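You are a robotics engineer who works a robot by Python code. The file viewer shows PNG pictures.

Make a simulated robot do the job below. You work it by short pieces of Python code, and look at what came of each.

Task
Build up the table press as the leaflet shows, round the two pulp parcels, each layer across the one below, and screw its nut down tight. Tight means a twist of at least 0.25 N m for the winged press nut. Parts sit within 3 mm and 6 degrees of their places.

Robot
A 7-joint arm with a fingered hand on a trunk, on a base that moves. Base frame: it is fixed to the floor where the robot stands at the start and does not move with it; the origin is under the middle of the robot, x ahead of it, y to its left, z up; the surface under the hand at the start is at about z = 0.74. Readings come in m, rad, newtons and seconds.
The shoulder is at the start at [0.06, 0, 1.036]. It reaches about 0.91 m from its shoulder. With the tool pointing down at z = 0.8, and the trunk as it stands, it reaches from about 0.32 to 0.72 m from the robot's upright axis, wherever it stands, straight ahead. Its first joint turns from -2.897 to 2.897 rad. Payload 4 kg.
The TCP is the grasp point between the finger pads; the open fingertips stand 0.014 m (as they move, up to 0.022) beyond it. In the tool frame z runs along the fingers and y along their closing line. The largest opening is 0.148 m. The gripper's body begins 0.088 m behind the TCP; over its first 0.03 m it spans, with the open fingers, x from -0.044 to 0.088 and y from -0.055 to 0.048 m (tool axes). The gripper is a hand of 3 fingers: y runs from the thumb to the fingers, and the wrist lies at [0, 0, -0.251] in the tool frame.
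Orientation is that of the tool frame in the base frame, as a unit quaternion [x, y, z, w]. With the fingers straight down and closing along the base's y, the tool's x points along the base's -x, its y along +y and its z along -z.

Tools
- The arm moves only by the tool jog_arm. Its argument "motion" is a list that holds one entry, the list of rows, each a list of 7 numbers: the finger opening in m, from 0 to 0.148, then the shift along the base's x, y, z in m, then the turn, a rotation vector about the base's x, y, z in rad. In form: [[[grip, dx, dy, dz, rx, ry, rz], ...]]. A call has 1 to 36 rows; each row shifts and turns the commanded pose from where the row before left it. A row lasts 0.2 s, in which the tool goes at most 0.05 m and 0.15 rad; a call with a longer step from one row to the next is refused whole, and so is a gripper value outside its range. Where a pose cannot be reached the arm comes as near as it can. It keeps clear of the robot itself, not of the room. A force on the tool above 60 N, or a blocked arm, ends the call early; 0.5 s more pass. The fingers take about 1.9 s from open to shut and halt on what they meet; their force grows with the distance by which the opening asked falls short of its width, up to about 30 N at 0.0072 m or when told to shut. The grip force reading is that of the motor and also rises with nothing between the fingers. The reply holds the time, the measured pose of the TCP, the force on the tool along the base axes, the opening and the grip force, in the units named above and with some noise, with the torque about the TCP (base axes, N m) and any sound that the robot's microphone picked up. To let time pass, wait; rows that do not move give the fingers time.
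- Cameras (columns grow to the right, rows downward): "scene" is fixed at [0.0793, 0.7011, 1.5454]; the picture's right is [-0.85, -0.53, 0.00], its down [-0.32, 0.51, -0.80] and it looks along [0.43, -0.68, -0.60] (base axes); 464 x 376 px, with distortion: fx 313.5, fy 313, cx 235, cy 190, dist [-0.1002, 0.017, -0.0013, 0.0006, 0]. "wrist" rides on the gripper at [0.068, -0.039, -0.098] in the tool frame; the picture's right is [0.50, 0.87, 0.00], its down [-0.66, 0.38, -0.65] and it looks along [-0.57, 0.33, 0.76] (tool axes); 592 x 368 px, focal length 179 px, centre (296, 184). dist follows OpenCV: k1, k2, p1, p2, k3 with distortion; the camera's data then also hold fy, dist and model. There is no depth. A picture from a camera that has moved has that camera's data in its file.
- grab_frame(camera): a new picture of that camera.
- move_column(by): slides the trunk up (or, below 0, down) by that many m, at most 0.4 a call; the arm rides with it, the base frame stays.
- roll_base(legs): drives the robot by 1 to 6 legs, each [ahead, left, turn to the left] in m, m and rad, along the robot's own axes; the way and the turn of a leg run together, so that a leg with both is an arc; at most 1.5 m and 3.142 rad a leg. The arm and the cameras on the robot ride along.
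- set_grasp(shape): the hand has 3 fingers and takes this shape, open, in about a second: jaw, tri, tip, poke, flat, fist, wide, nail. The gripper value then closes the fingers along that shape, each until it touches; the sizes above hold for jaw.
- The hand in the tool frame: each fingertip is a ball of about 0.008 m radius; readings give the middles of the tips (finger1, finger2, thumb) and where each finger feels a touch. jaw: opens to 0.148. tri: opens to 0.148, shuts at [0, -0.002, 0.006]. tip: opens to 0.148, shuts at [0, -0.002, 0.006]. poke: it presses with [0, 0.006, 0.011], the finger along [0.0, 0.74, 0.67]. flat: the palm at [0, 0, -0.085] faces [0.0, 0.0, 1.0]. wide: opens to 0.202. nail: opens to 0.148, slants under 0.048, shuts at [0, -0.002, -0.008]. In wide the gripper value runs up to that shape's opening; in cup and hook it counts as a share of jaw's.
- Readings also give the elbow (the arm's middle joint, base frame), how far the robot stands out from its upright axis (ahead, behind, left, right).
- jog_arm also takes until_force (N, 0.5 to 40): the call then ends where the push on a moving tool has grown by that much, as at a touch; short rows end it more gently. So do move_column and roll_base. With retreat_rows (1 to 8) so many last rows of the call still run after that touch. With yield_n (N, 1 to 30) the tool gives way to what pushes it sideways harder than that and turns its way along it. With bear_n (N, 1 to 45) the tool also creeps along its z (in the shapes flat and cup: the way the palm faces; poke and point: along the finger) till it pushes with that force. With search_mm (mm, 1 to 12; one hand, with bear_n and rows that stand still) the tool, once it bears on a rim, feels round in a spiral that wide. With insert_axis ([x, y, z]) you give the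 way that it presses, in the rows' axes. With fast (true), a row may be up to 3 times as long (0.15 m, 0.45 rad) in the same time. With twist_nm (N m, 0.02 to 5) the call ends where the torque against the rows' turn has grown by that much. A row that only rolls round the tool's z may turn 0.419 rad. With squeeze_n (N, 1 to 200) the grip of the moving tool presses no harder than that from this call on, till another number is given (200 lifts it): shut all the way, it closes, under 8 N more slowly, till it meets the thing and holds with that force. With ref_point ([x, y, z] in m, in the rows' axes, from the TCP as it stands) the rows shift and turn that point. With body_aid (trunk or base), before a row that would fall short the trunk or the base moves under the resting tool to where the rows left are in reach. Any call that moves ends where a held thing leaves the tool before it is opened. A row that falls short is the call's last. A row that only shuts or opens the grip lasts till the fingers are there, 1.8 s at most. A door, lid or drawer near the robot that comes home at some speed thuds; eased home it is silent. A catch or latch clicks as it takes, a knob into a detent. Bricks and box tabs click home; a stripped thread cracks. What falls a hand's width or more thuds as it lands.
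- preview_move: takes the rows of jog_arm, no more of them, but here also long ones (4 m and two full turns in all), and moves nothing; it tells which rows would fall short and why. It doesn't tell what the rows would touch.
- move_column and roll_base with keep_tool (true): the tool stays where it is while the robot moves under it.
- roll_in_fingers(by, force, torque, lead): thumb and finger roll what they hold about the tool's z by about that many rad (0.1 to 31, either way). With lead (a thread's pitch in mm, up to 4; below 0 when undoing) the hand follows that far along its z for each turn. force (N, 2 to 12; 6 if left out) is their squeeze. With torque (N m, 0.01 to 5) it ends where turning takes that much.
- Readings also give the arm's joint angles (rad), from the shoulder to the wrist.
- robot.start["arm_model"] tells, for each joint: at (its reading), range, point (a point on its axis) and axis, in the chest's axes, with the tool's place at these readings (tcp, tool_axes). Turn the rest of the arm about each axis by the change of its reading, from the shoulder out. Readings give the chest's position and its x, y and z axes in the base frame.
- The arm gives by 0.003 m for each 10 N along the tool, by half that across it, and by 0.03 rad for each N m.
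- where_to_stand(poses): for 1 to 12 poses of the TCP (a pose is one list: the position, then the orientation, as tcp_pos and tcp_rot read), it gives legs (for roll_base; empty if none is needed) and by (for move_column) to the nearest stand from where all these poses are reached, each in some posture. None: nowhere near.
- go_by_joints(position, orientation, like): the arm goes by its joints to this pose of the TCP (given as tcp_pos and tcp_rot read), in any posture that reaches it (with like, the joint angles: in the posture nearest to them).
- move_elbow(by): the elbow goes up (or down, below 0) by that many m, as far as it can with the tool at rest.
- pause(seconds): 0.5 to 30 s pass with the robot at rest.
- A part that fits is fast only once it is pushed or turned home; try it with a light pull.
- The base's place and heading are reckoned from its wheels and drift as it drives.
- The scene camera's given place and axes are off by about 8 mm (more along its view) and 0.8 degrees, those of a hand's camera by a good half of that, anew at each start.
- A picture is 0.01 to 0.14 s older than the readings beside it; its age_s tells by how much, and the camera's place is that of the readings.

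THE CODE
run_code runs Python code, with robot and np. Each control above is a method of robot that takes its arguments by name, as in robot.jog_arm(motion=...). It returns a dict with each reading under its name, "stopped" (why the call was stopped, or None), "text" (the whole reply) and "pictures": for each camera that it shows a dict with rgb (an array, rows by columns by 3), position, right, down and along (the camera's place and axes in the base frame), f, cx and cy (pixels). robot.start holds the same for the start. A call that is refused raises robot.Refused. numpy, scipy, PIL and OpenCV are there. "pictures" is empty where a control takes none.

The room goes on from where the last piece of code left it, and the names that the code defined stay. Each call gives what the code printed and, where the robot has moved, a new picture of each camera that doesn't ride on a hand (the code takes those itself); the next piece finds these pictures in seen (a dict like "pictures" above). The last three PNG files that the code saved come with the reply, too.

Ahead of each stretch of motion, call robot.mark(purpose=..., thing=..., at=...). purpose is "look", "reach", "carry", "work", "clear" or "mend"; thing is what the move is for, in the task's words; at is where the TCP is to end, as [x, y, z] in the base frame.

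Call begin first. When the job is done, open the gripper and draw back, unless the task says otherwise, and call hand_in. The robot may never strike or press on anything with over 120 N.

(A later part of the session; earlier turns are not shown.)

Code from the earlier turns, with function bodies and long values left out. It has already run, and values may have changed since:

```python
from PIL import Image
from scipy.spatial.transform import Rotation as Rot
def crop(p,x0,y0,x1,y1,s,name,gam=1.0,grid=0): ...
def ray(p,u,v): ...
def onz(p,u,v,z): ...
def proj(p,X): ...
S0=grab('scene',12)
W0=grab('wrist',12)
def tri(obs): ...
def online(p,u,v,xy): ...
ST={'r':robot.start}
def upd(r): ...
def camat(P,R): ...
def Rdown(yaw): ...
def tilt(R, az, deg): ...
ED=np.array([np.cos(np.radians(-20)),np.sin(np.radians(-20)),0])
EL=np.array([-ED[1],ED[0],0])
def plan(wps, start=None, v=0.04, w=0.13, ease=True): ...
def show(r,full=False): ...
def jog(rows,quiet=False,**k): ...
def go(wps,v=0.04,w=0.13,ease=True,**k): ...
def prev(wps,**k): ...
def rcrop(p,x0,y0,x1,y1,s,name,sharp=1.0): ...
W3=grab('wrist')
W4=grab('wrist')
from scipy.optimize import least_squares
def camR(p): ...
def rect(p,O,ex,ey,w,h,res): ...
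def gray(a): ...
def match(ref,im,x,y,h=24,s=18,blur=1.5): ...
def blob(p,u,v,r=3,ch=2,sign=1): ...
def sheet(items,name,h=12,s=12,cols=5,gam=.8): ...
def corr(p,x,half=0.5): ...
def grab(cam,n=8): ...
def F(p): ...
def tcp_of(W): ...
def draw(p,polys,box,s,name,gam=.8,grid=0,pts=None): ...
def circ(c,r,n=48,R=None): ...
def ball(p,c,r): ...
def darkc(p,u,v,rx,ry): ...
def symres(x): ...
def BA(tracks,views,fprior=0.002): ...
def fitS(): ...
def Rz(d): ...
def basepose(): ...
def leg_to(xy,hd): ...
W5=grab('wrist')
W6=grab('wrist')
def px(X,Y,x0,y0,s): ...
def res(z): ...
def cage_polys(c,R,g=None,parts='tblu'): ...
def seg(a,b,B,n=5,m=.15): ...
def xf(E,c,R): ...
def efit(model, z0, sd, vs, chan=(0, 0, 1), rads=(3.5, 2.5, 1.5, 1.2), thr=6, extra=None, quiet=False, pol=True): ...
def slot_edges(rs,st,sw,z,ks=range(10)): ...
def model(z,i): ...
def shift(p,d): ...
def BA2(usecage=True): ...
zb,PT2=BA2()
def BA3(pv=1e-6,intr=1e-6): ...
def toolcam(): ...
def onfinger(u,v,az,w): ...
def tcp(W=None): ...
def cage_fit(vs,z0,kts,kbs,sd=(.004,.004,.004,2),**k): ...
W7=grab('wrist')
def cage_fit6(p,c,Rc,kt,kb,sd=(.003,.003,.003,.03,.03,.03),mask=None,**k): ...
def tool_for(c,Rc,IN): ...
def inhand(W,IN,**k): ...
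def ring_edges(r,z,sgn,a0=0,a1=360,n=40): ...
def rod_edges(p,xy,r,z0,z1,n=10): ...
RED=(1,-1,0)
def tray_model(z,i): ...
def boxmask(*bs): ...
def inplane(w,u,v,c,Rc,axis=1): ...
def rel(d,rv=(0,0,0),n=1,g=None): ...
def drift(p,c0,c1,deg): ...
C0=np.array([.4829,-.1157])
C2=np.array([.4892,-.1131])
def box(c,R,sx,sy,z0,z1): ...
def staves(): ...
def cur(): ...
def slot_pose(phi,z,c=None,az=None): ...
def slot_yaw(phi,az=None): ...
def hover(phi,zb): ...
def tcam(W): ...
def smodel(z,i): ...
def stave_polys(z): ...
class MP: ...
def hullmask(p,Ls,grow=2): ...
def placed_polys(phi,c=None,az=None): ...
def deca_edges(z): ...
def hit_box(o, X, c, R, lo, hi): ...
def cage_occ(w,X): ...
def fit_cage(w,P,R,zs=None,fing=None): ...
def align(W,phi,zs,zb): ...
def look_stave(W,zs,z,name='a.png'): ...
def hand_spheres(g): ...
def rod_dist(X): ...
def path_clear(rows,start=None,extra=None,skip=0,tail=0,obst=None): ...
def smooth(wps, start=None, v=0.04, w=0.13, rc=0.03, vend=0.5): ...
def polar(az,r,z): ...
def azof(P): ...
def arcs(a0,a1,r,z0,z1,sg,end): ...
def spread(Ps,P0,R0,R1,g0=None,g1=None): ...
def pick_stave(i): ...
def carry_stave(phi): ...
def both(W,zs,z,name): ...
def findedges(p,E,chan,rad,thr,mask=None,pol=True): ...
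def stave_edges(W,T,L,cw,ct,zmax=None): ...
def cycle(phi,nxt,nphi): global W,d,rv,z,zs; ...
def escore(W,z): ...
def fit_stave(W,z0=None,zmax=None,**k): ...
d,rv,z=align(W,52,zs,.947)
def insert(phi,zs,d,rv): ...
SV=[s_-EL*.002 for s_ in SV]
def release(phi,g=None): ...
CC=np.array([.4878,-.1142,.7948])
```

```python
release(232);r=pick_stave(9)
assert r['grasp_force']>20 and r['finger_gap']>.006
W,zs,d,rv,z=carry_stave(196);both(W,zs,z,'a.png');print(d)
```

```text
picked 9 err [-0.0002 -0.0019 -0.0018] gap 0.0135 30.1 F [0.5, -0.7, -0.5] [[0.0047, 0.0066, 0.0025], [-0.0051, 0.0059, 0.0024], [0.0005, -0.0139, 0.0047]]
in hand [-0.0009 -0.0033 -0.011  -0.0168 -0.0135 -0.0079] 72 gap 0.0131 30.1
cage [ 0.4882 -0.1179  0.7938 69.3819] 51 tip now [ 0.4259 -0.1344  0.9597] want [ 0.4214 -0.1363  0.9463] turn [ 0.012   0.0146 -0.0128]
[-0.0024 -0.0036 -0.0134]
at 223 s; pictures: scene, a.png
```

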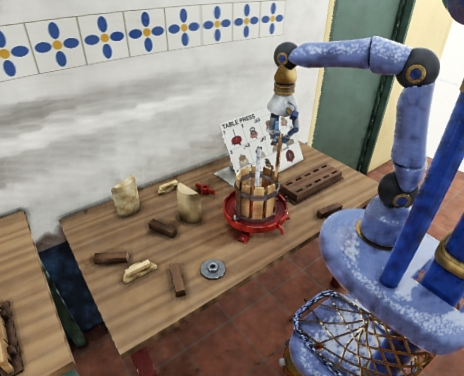

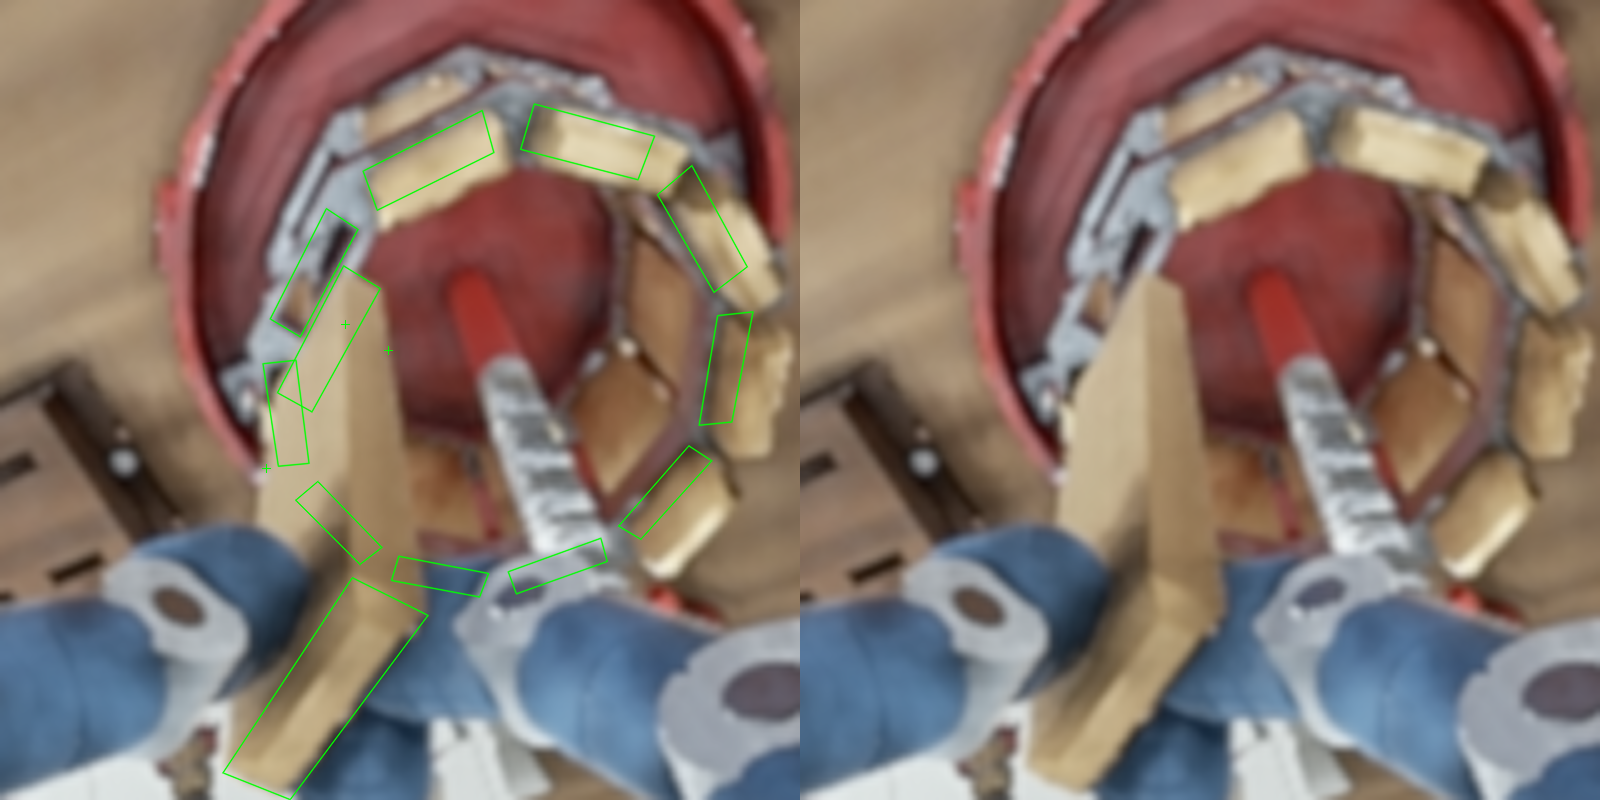

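```python
w=F(W);zt_=efit(tray_model,[*CC[:2],.8075,.1222],[.002,.002,.001,.0003],[(w,boxmask((255,15,400,128)))],chan=RED)
a=draw(w,cage_polys(z[:3],Rz(z[3]),parts='t'),(270,45,350,125),10,None);b=crop(w,270,45,350,125,10,None,gam=.8);Image.fromarray(np.hstack([a,b])).save('a.png')
```

```text
fit [ 0.4897 -0.1165  0.8078  0.1223] 
  sd [0.0003 0.0002 0.0009 0.0003] n [44] med 0.2
at 223 s; pictures: a.png
```

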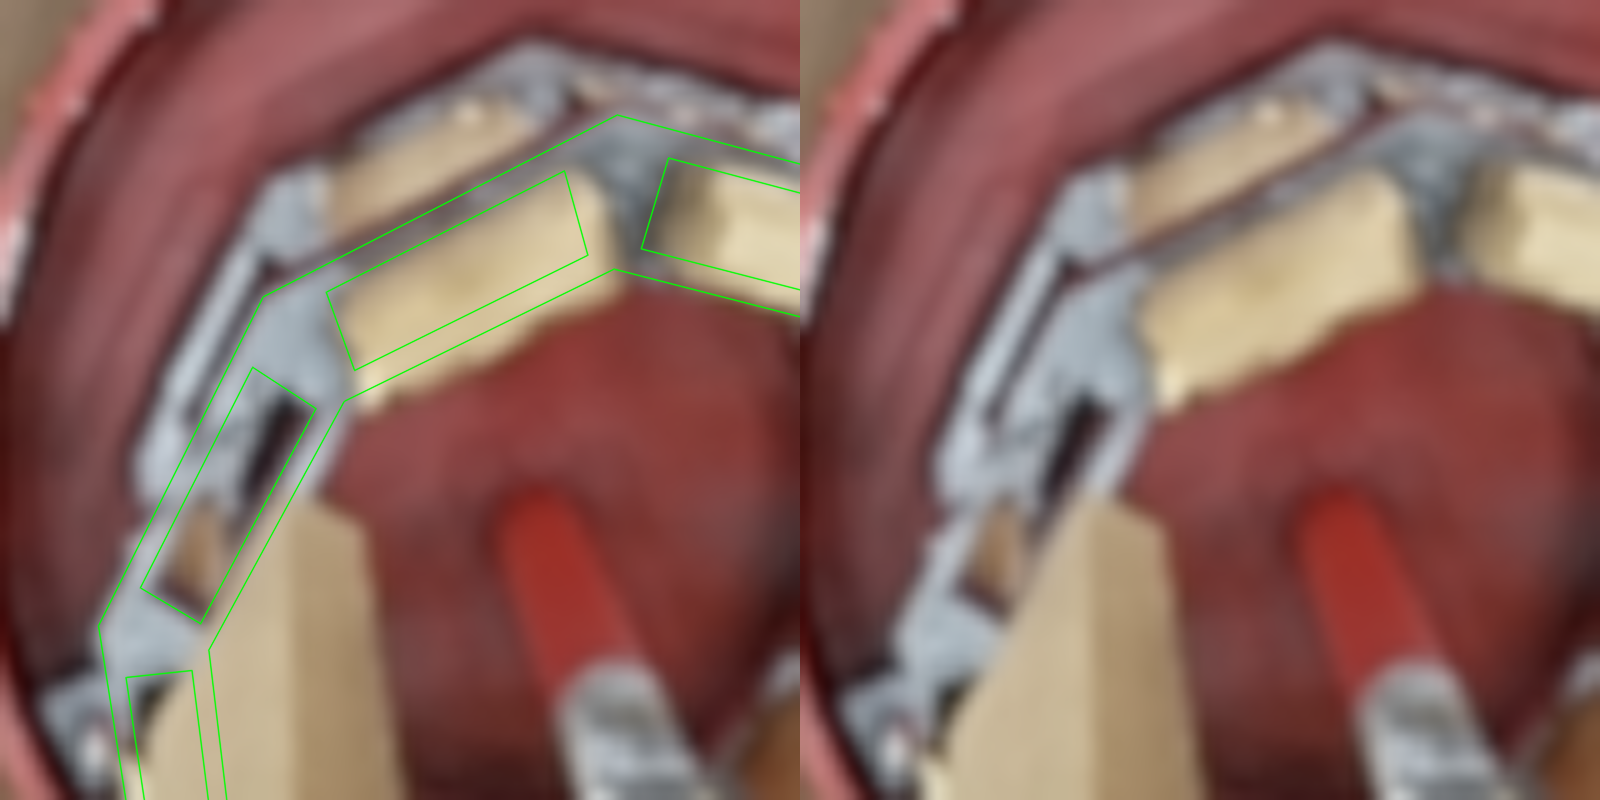

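```python
top,Wi,zi=insert(196,zs,d+[.0004,0,0],rv);both(Wi,zs,zi,'b.png');print(ST['r']['robot x, y, heading'])
```

```text
rod clearance shut/open 0.0081 0.0081
t 230.3 P [ 0.4235 -0.1343  0.9293] F [-0.2, 1.2, 1.2] M [-0.02, 0.03, 0.01] gap 0.0131 gf 29.4 stop stopped in row 27: the force on the tool changed by as much as was asked; the commanded pose now lies on the row's line, as far along as the tool got
    touch: [-, -, [0.0002, -0.0091, 0.004]]
    joints allow a turn about the tool's z of: [4.189, -2.793]
    stopped in row 27: the force on the tool changed by as much as was asked; the commanded pose now lies on the row's line, as far along as the tool got
top over cage origin 0.1452 cage [ 0.4878 -0.1157  0.7951 69.5889] 28
[-0.0065, -0.1342, -0.35]
at 230 s; pictures: scene, b.png
```

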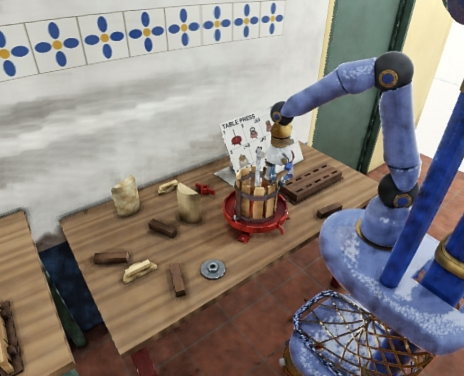

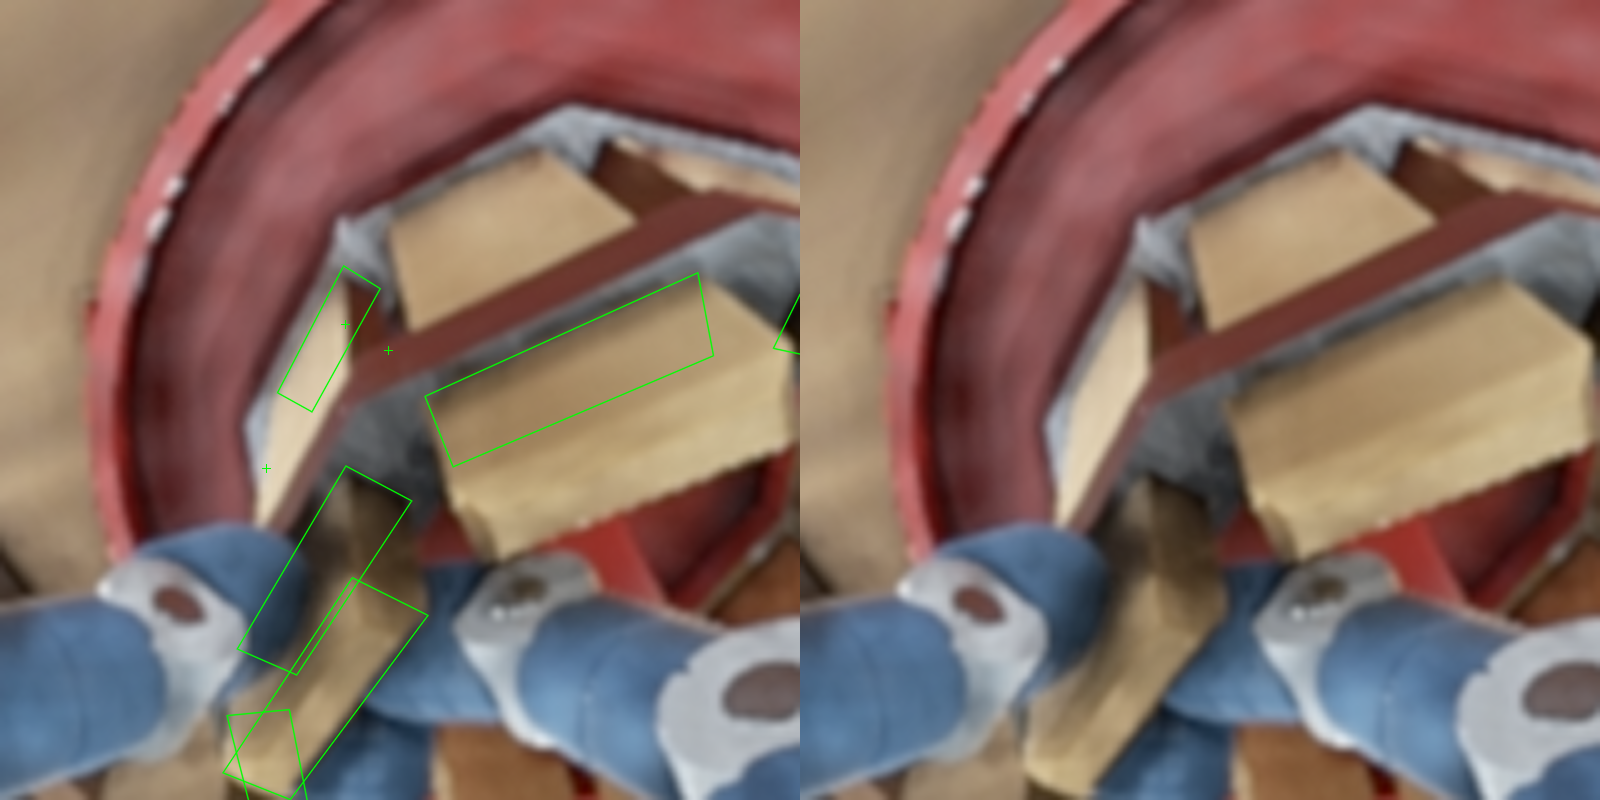

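```python
D1=[0.0003,-0.0024,-0.0074]
u0,u3,u4=F(W0),F(W3),F(W4);u5,u6,u7=[shift(F(W_),D1) for W_ in(W5,W6,W7)];s0=F(S0);sN=F(grab('scene',16))
e1,e=tri([(u5,301.3,165.6),(u4,409,62),(sN,198.7,193.3)]);print(e1,e)
print(tri([(u5,349.8,171),(sN,179,182)]))
print(onz(u4,376,56.5,.742))
crop(u5,290,110,410,200,8,'a.png',grid=5);crop(u4,365,10,592,160,6,'b.png',grid=10);crop(sN,105,170,215,230,12,'c.png',grid=5,gam=.9)
```

```text
[0.6451 0.0135 0.8828] [array([1.2, 1.1]), array([-1. , -2.2]), array([-0.,  0.])]
(array([ 0.7526, -0.0045,  0.8793]), [array([-0.2,  0.4]), array([-0.2,  0.2])])
[0.651  0.0067 0.742 ]
at 230 s; pictures: a.png, b.png, c.png
```

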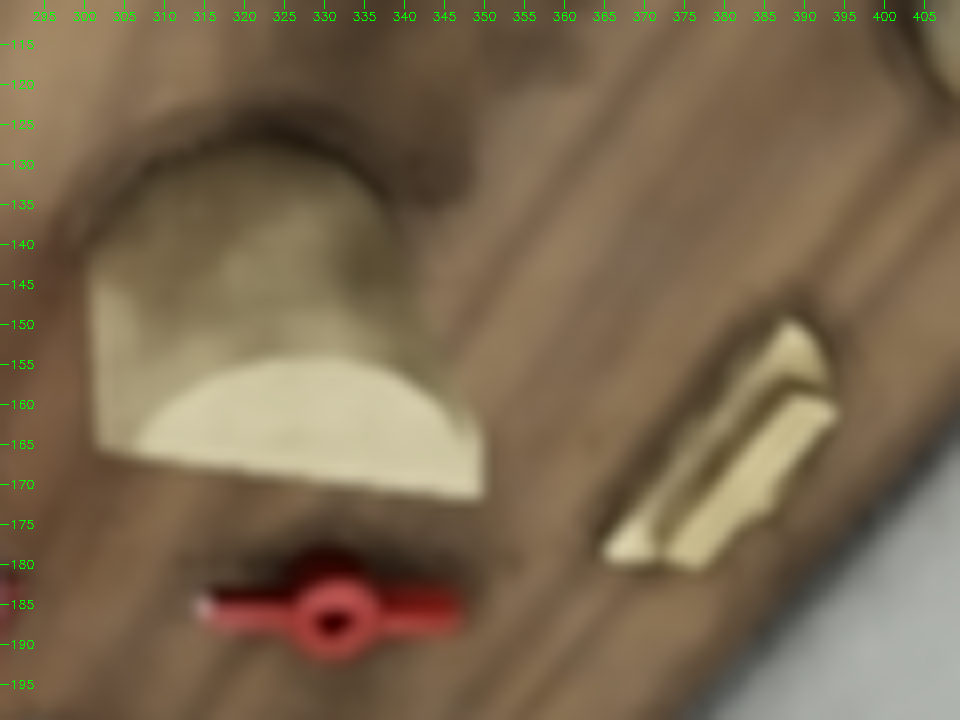

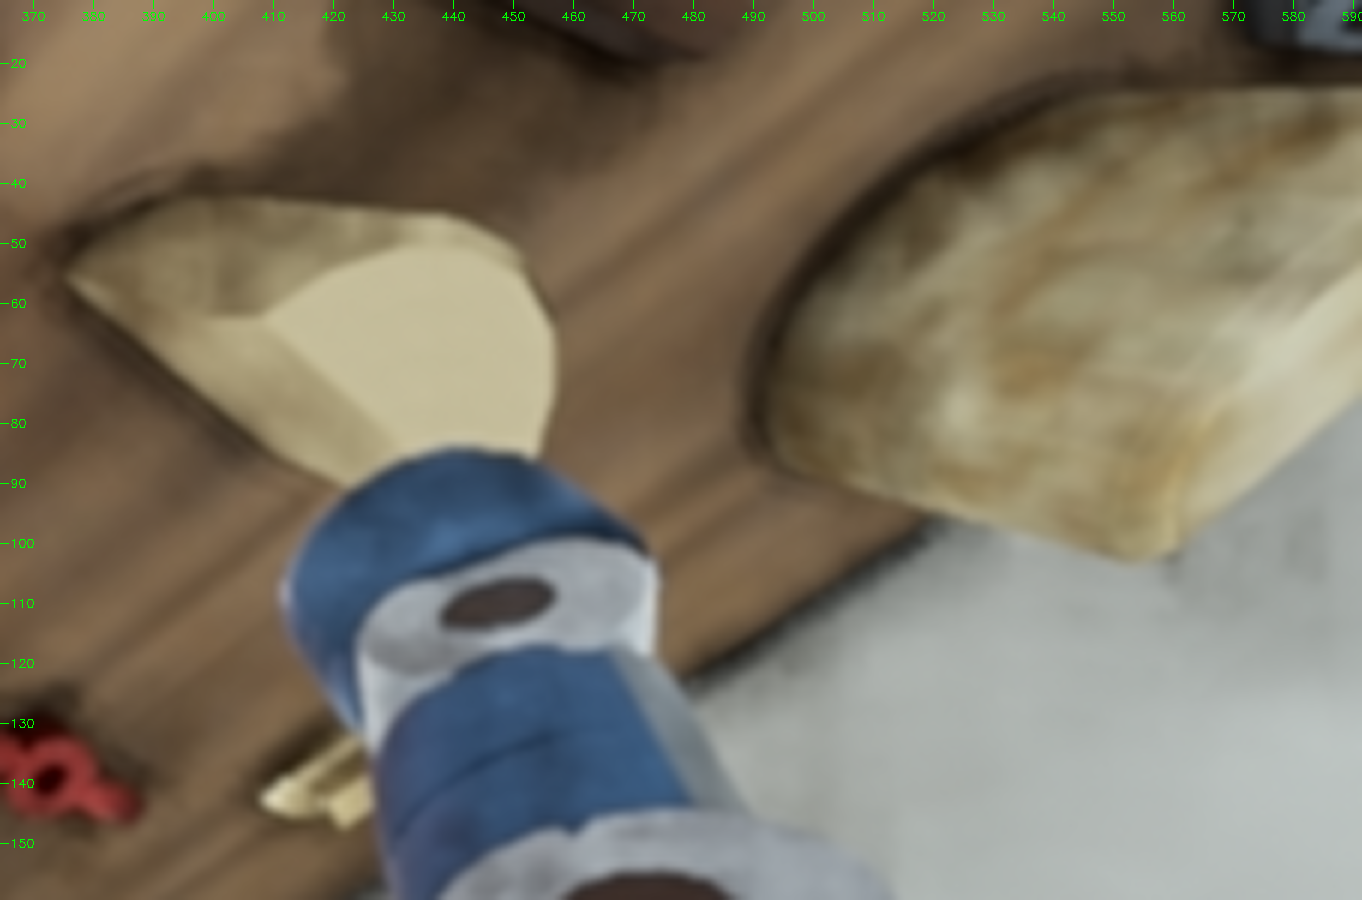

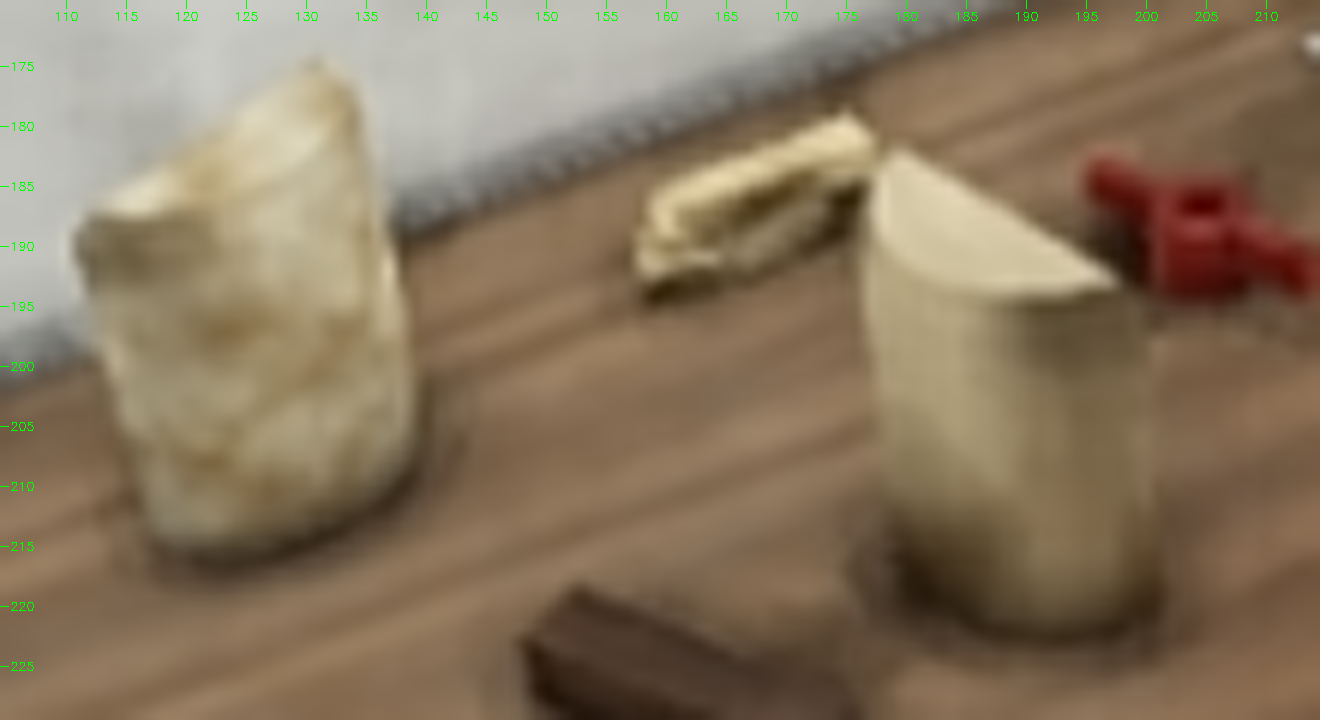

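```python
def segpoly(R,c,z,n=24):
    a=np.arccos(c/R);t=np.linspace(-a,a,n);X=np.stack([R*np.cos(t),R*np.sin(t),np.full(n,z)],1);return np.vstack([X,X[:1]])
def parcel_polys(p,Rr,g):
    R,c,H,R2,hs=g;L=[segpoly(R,c,0),segpoly(R,c,H-hs),segpoly(R2,c,H)]
    L+=[np.array([L[0][k],L[1][k],L[2][k]]) for k in(0,23)]
    return [np.array(p)+Rr.apply(l) for l in L]
# clicked points on parcel B; x of the part frame points to the arc
def res(z):
    p=np.array([z[0],z[1],.742]);Rr=Rz(z[2]);R,c,H,R2,hs=z[3:8];o=[]
    def pt(w,X,uv,k=1): o.extend(k*(proj(w,p+Rr.apply(X))[0]-uv))
    def on(w,L,uv):
        q=proj(w,p+Rr.apply(L));d=q[1:]-q[:-1];t=np.clip(((uv-q[:-1])*d).sum(1)/(d*d).sum(1),0,1);o.append(np.linalg.norm(q[:-1]+t[:,None]*d-uv,axis=1).min())
    y2=np.sqrt(R2**2-c**2);y1=np.sqrt(R**2-c**2)
    pt(u5,[c,y2,H],px(135,447,290,110,8));pt(u5,[c,-y2,H],px(482,497,290,110,8));pt(u5,[c,y1,H-hs],px(96,445,290,110,8),.7);pt(u5,[c,-y1,H-hs],px(483,435,290,110,8),.3)
    pt(u4,[c,y2,H],px(262,317,365,10,6),.7);pt(u4,[c,y1,0],px(66,277,365,10,6),.7);pt(u4,[c,y1,H-hs],px(205,318,365,10,6),.2)
    pt(sN,[c,y2,H],px(1120,285,105,170,12));pt(sN,[c,-y2,H],px(897,147,105,170,12))
    T=segpoly(R2,c,H,60)
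    for X,Y in((200,385),(270,360),(330,355),(400,378),(450,425),(300,470)): on(u5,T,px(X,Y,290,110,8))
    for X,Y in((340,268),(430,243),(520,268),(556,350),(545,440),(390,440)): on(u4,T,px(X,Y,365,10,6))
    for X,Y in((480,225),(520,255)): on(u4,segpoly(R,c,H-hs,60),px(X,Y,365,10,6))
    for X,Y in((130,215),(190,197),(200,400),(290,465)): on(u4,segpoly(R,c,0,60),px(X,Y,365,10,6))
    for X,Y in((150,185),(260,142),(350,165)): on(u5,segpoly(R,c,0,60),px(X,Y,290,110,8))
    return np.array(o)
s=least_squares(res,[.70,-.005,80,.057,.012,.14,.052,.012],x_scale=[1e-3,1e-3,1,1e-3,1e-3,1e-3,1e-3,1e-3],loss='soft_l1');print(s.x,np.round(s.fun,1))
PB=s.x[:3];PG=s.x[3:]
L=parcel_polys([*PB[:2],.742],Rz(PB[2]),PG)
Image.fromarray(np.hstack([draw(u5,L,(290,115,365,190),8,None),draw(u4,L,(370,30,470,105),8,None)])).save('a.png')
```

```text
[ 0.6997 -0.013  79.1476  0.0588  0.014   0.1341  0.0539  0.0078] [-1.2  0.6 -0.5  0.5  0.9 -1.   0.2  2.  -0.3  0.5  0.  -1.9  0.9 -0.4  0.1  0.6  0.2  0.5  0.2  0.2  0.   0.6  1.2  0.8  0.3  0.7  1.   0.3  0.4
  0.4  0.6  0.2  0.   0.1  2.6  3.9  1.8  1.1  0.3]
at 230 s; pictures: a.png
```

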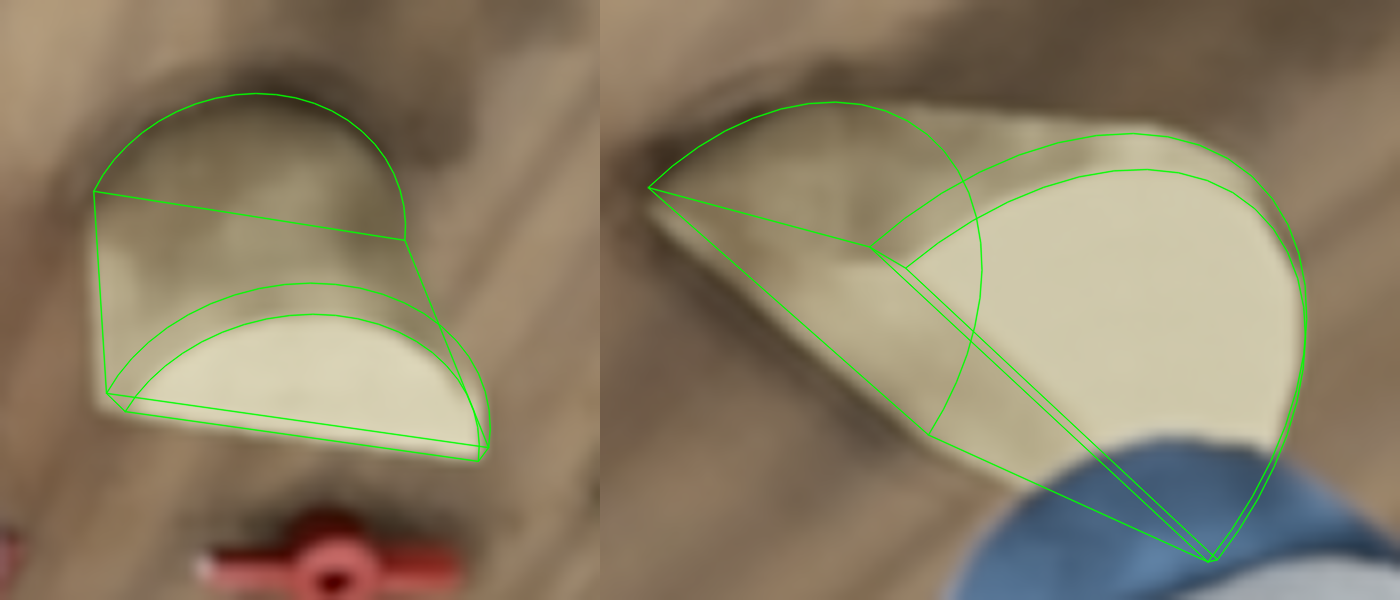

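```python
def dl(X): return np.array([X@ED,X@EL,X[2]]).round(4)
print('halfA chord',[dl(tri([(u5,*a),(sN,*b)])[0]) for a,b in(((365,178.3),(177.5,184.5)),((388,149.5),(158.5,192)))],dl(tri([(u5,365,178.3),(u4,408.5,142.5)])[0]))
print('halfA cleat',[dl(tri([(u5,*a),(sN,*b)])[0]) for a,b in(((374.5,179),(176,180.3)),((391,160),(159.5,187)))],dl(tri([(u5,374.5,179),(u4,422,146)])[0]))
print('parA top chord',[dl(onz(sN,*uv,.876)) for uv in((111.5,187),(131,174.5))],'bottom',[dl(onz(sN,*uv,.742)) for uv in((117,214),(138,207),(127,215.5))])
print('leg',[dl(onz(s0,*uv,z)) for uv,z in(((133,356),.70),((147,350),.70))])
P,R=cur();bp,bh=basepose();hd=np.array([np.cos(bh),np.sin(bh),0])
for z in(.70,.77,.87):
  for rr in(.70,.715,.73):
    t=robot.preview_move(motion=[plan([(P+[0,0,.15],None,None),([*(bp+hd[:2]*.6),z],Rdown(-110),None),([*(bp+hd[:2]*rr),z],None,None)],v=.2,w=.5,ease=False)])['text'];print(z,rr,t.split('\n')[0][:150])
def inb(L,r=None):
    r=r or ST['r'];x,y,h=r['robot x, y, heading'];return np.array([x,y,0])+Rot.from_euler('z',h).apply(L)
sv=drift(sN,C0,C2,.5)
t=np.radians(np.arange(0,361,10));ell=lambda a,b,z,cx=0:inb(np.stack([cx+a*np.sign(np.cos(t))*abs(np.cos(t))**.8,b*np.sign(np.sin(t))*abs(np.sin(t))**.8,z+0*t],1))
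draw(sv,[ell(.26,.18,.85,-.03),ell(.26,.18,.80,-.03),circ(inb([.06,0,.86]),.075),ell(.25,.22,.36),circ(inb([0,.28,.12]),.12,R=Rot.from_euler('z',bh)*Rot.from_euler('x',np.pi/2))],(260,170,464,376),5,'a.png',grid=10)
crop(sN,85,215,235,305,9,'b.png',grid=5,gam=.8)
```

```text
halfA chord [array([0.8186, 0.2004, 0.7875]), array([0.8337, 0.2911, 0.7738])] [0.8477 0.1708 0.751 ]
halfA cleat [array([0.8583, 0.1925, 0.7771]), array([0.8663, 0.2671, 0.7711])] [0.866  0.1883 0.7706]
parA top chord [array([0.8404, 0.4676, 0.876 ]), array([0.8735, 0.375 , 0.876 ])] bottom [array([0.845 , 0.4748, 0.742 ]), array([0.8341, 0.3885, 0.742 ]), array([0.812 , 0.4459, 0.742 ])]
leg [array([0.3019, 0.6601, 0.7   ]), array([0.2945, 0.6208, 0.7   ])]
0.7 0.7 every row is in reach
0.7 0.715 every row is in reach
0.7 0.73 would fall short: row 5 (row 5: the arm is stretched; short by 0.015 m and 0.0 rad; no clear posture reaches the last pose from here; it does with the
0.77 0.7 every row is in reach
0.77 0.715 every row is in reach
0.77 0.73 would fall short: row 4 (row 4: the arm is stretched; short by 0.007 m and 0.0 rad; no clear posture reaches the last pose from here; it does with the
0.87 0.7 every row is in reach
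0.87 0.715 every row is in reach
0.87 0.73 would fall short: row 4 (row 4: the arm is stretched; short by 0.013 m and 0.0 rad; no clear posture reaches the last pose from here; it does with the
at 230 s; pictures: scene, a.png, b.png
```

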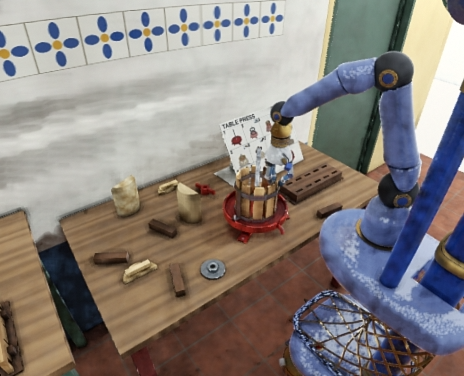

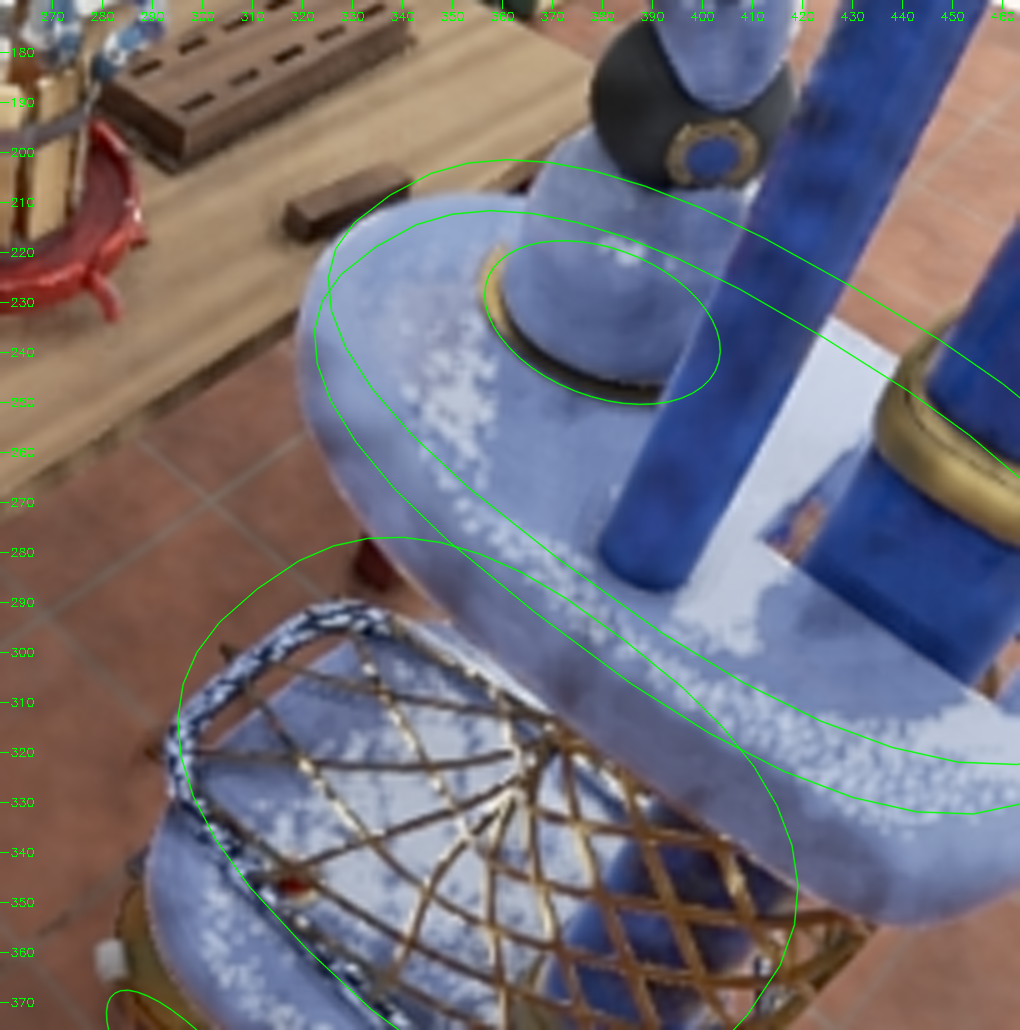

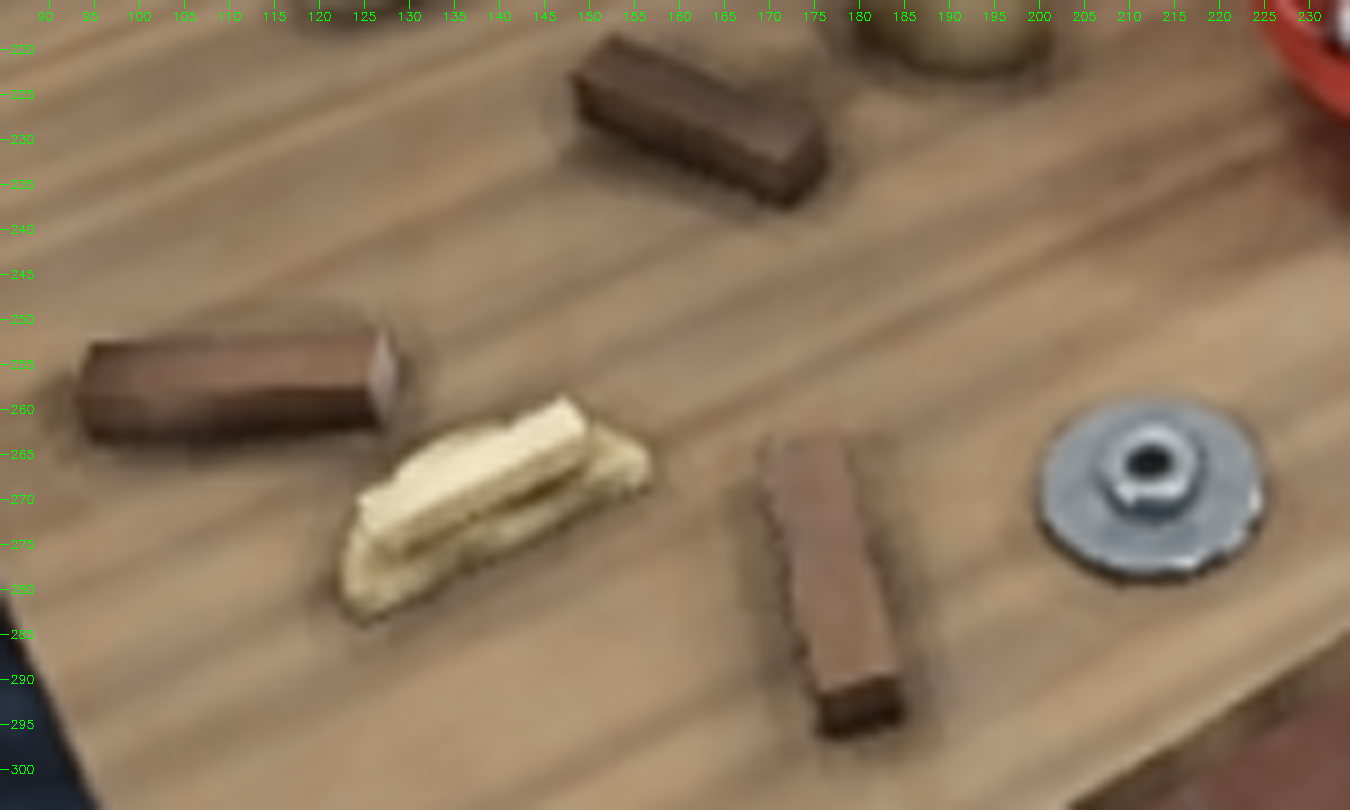

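```python
release(196)
P,R=cur();bp,bh=basepose();b3=np.array([*bp,0])
Pn=b3+ED*.40+EL*.05+[0,0,1.0]
rows=smooth([(P-ED*.02+[0,0,.012],None,.04),(Pn,Rdown(-26),.10)],(P,R));print(path_clear(rows).min())
robot.mark(purpose="reach",thing="pulp parcel",at=(0.17*ED+0.27*EL+Pn-b3+[0,0,.09]).tolist())
r=jog(rows);assert not r['stopped']
r=upd(robot.move_column(by=.09));show(r)
W30=grab('wrist');crop(W30,0,0,592,368,2.5,'a.png')
S2=grab('scene');crop(S2,200,130,464,376,4,'b.png')
```

```text
0.015570286316399198
t 235.4 P [ 0.3851 -0.2245  0.9983] F [0.1, -0.6, 0.3] M [0.01, -0.04, 0.02] gap 0.0977 gf 0.0 stop None
    joints allow a turn about the tool's z of: [4.363, -1.571]
t 237.0 P [ 0.3842 -0.224   1.0873] F [0.0, 0.2, 0.0] M [0.0, -0.02, 0.01] gap 0.0989 gf 0.1 stop None
at 237 s; pictures: scene, a.png, b.png
```

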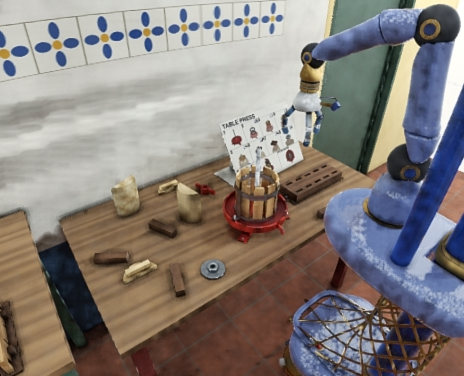

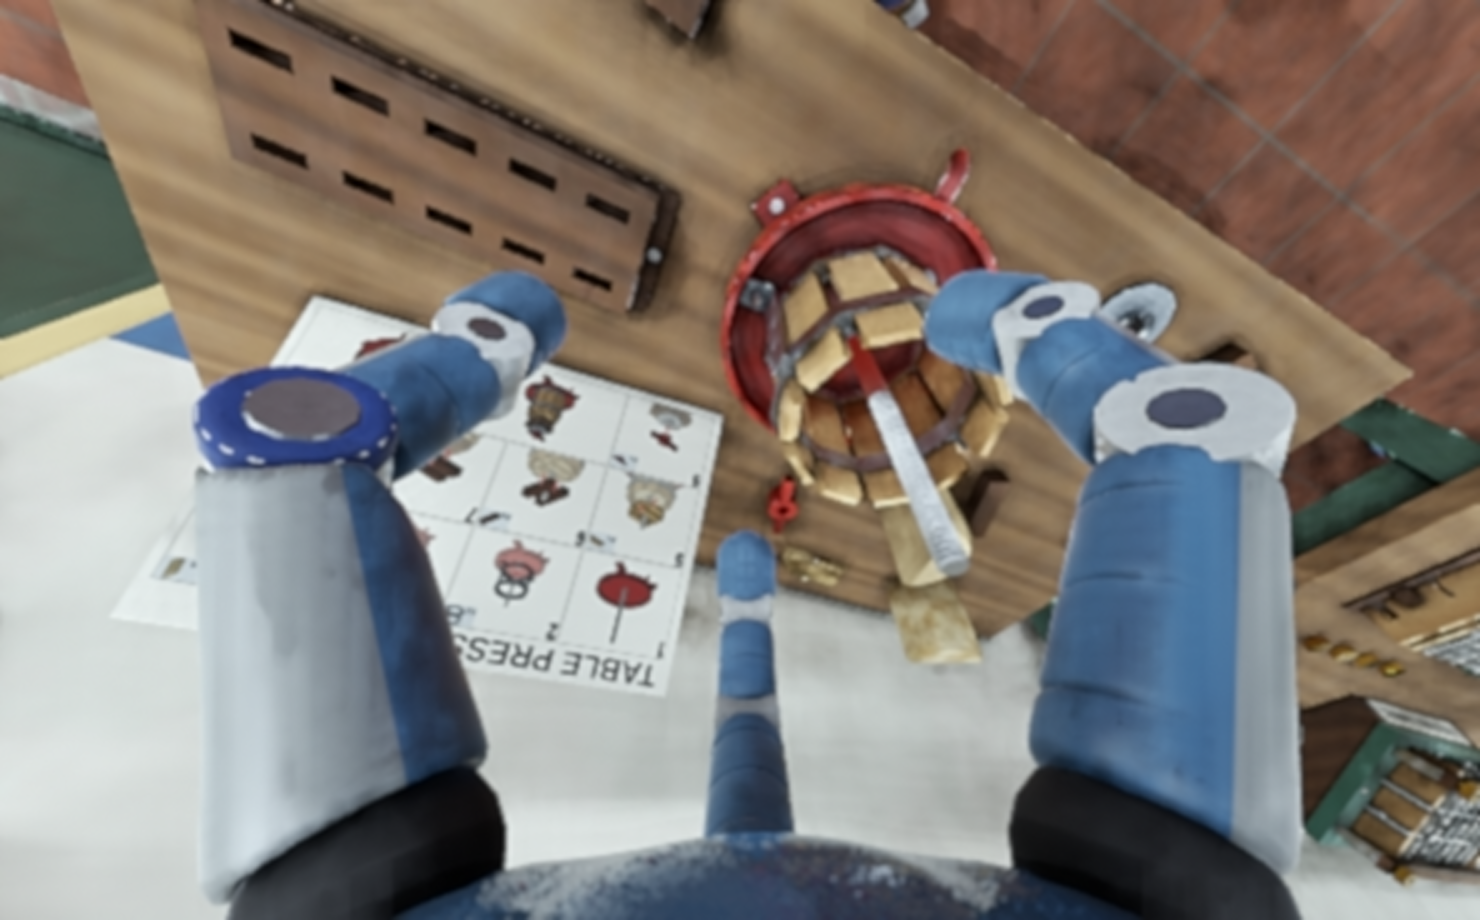

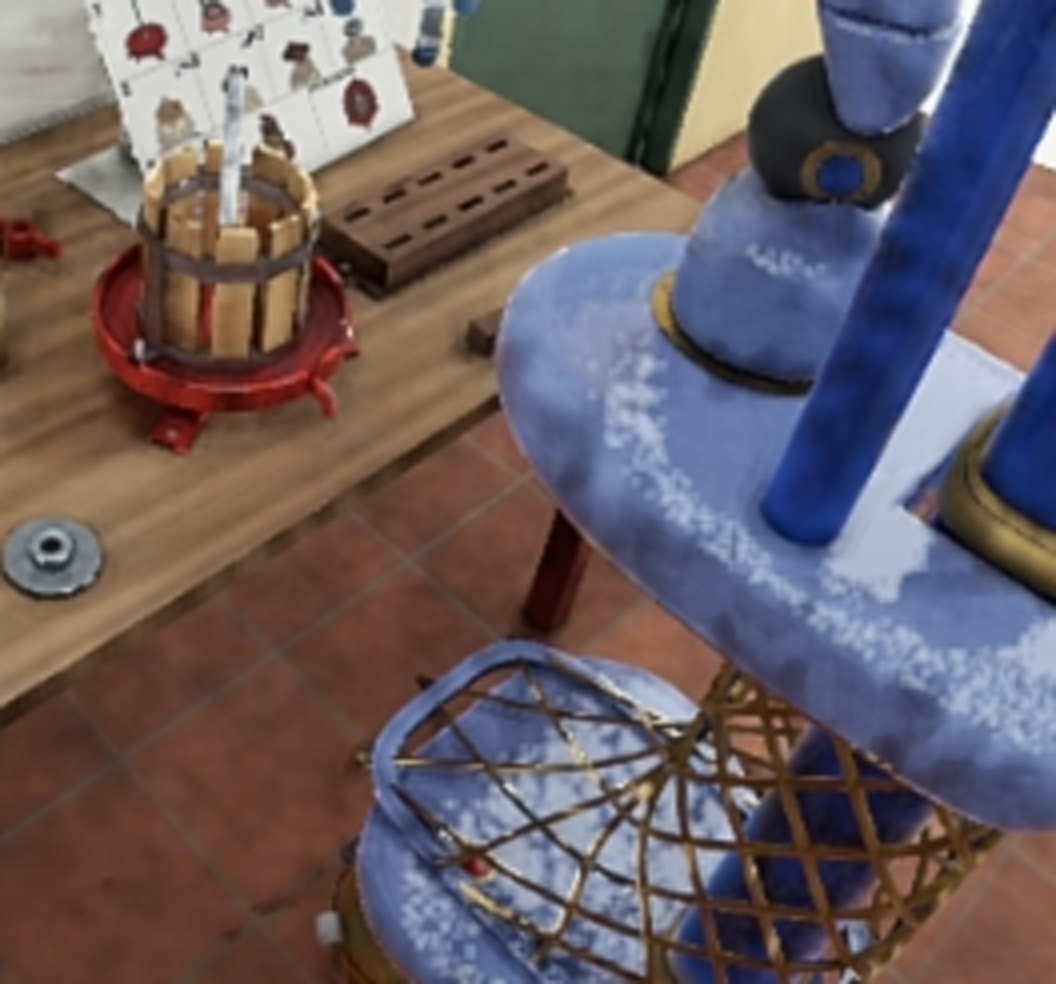

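```python
bp,bh=basepose();d0,l0=bp@ED[:2],bp@EL[:2];print(d0,l0,bh)
r=upd(robot.roll_base(legs=[[float(.06-d0),float(.19-l0),0.],[.11,.07,0.]]));show(r,True)
W31=grab('wrist');w31=F(W31)
def to2(X): return np.array([*C2,0])+Rz(.5).apply(np.array(X)-[*C0,0])
pb=to2([*PB[:2],.742])
draw(w31,parcel_polys(pb,Rz(PB[2]+.5),PG)+[[to2(PT2['nut'])],circ(CC*[1,1,0]+[0,0,.8075],.122)],(0,0,592,368),2.5,'a.png',grid=20)
```

```text
0.03975689918486377 -0.12823591137900717 -0.35
t 240.8 P [0.6436 0.1006 1.0882] F [0.2, 1.0, 0.9] M [-0.01, -0.01, 0.0] gap 0.0989 gf 0.0 stop None
    clock: 240.8
    tcp_pos: [0.6436, 0.1006, 1.0882]
    tcp_rot: [0.228, 0.974, -0.001, -0.001]
    force: [0.2, 1.0, 0.9]
    moment: [-0.01, -0.01, 0.0]
    finger_gap: 0.0989
    grasp_force: 0.0
    shape: jaw
    fingertips: [[0.0497, 0.0287, 0.0057], [-0.0501, 0.0283, 0.0057], [-0.0001, -0.0587, 0.0059]]
    joint angles: [-0.56, 0.019, -0.428, 2.047, 0.007, 1.079, -1.333]
    elbow: [0.3518, 0.1667, 1.4599]
    trunk travel left (down, up): [-0.559, 0.031]
    robot x, y, heading: [0.2514, 0.195, -0.35]
    stands out: [0.477, 0.32, 0.325, 0.32]
    chest position: [0.2528, 0.1941, 1.1248]
    chest axes: [[0.9389, -0.3441, 0.0005], [0.3441, 0.9389, 0.0004], [-0.0006, -0.0002, 1.0]]
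at 241 s; pictures: scene, a.png
```

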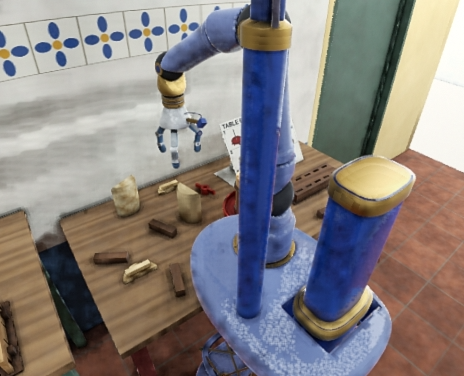

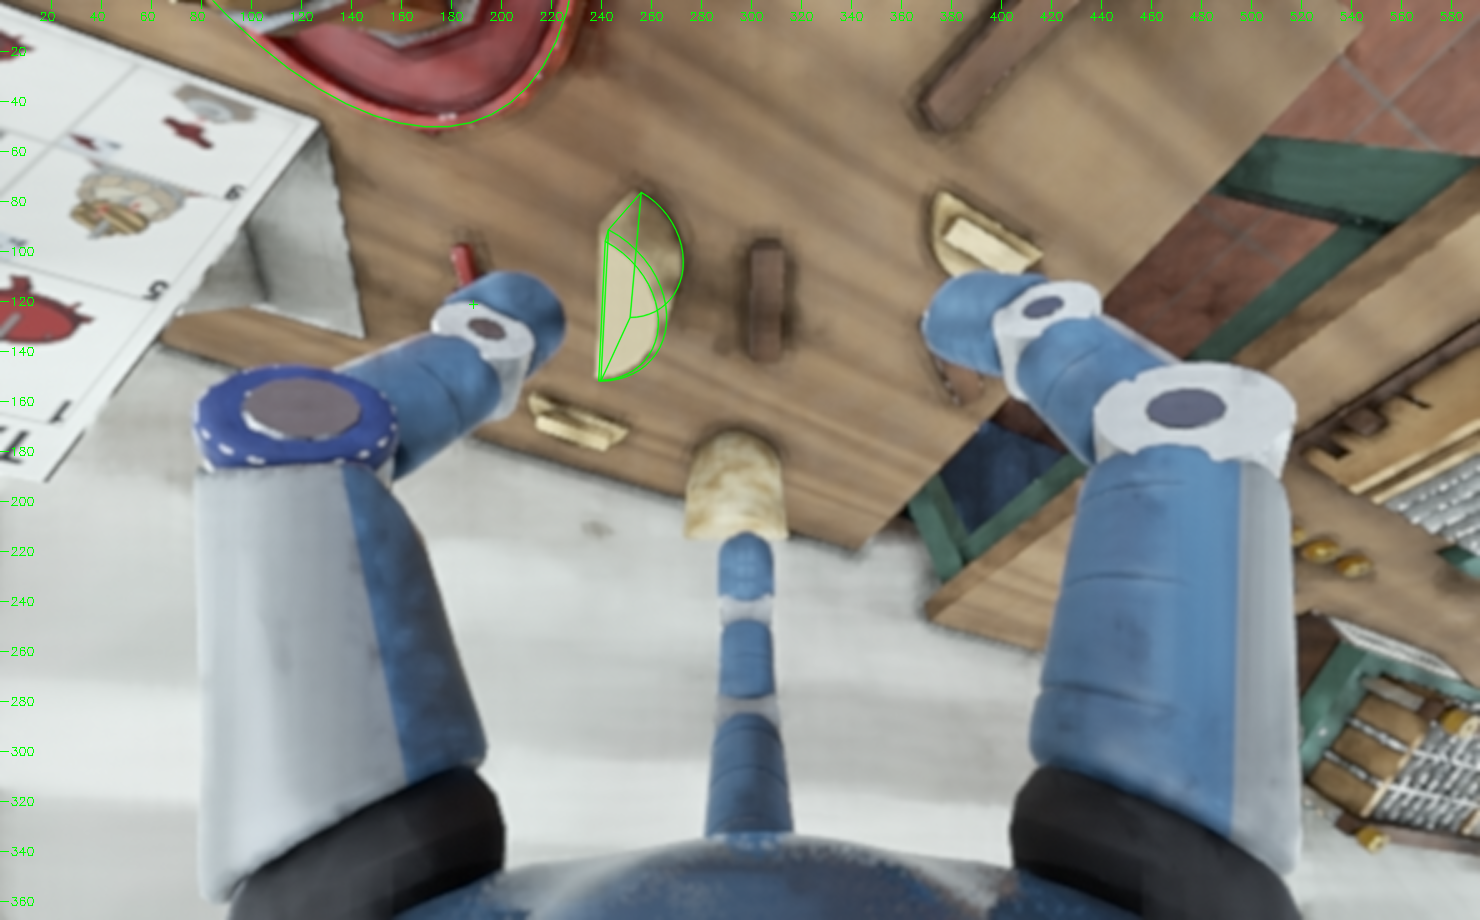

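```python
paz=PB[2]+.5
def parcel_grasp(p,az,H,off=.018,yo=.036,tl=12,yw=15,depth=.0125):
    Rr=Rz(az);R=tilt(Rdown(az-90-yw),az+180,tl);return np.array(p)+Rr.apply([yo,off,H-depth]),R
Pg,Rg=parcel_grasp(pb,paz,.134);print(Pg,Rg.apply(np.eye(3)))
robot.mark(purpose="reach",thing="pulp parcel",at=Pg.tolist())
r=jog(smooth([(Pg+[0,0,.07],Rg,.085)]))
W32=grab('wrist');w32=F(W32)
a=draw(w32,parcel_polys(pb,Rz(paz),PG),(220,30,380,220),5,None);b=crop(w32,220,30,380,220,5,None,grid=10,gam=1.2);Image.fromarray(np.hstack([a,b])).save('a.png')
```

```text
[0.6939 0.0301 0.8635] [[-0.9047  0.4226 -0.0538]
 [ 0.4244  0.8829 -0.2008]
 [-0.0374 -0.2045 -0.9781]]
t 242.7 P [0.6944 0.03   0.9338] F [-1.0, -0.1, -0.4] M [0.03, 0.0, -0.04] gap 0.0854 gf 0.1 stop None
    joints allow a turn about the tool's z of: [5.411, -2.618]
at 243 s; pictures: scene, a.png
```

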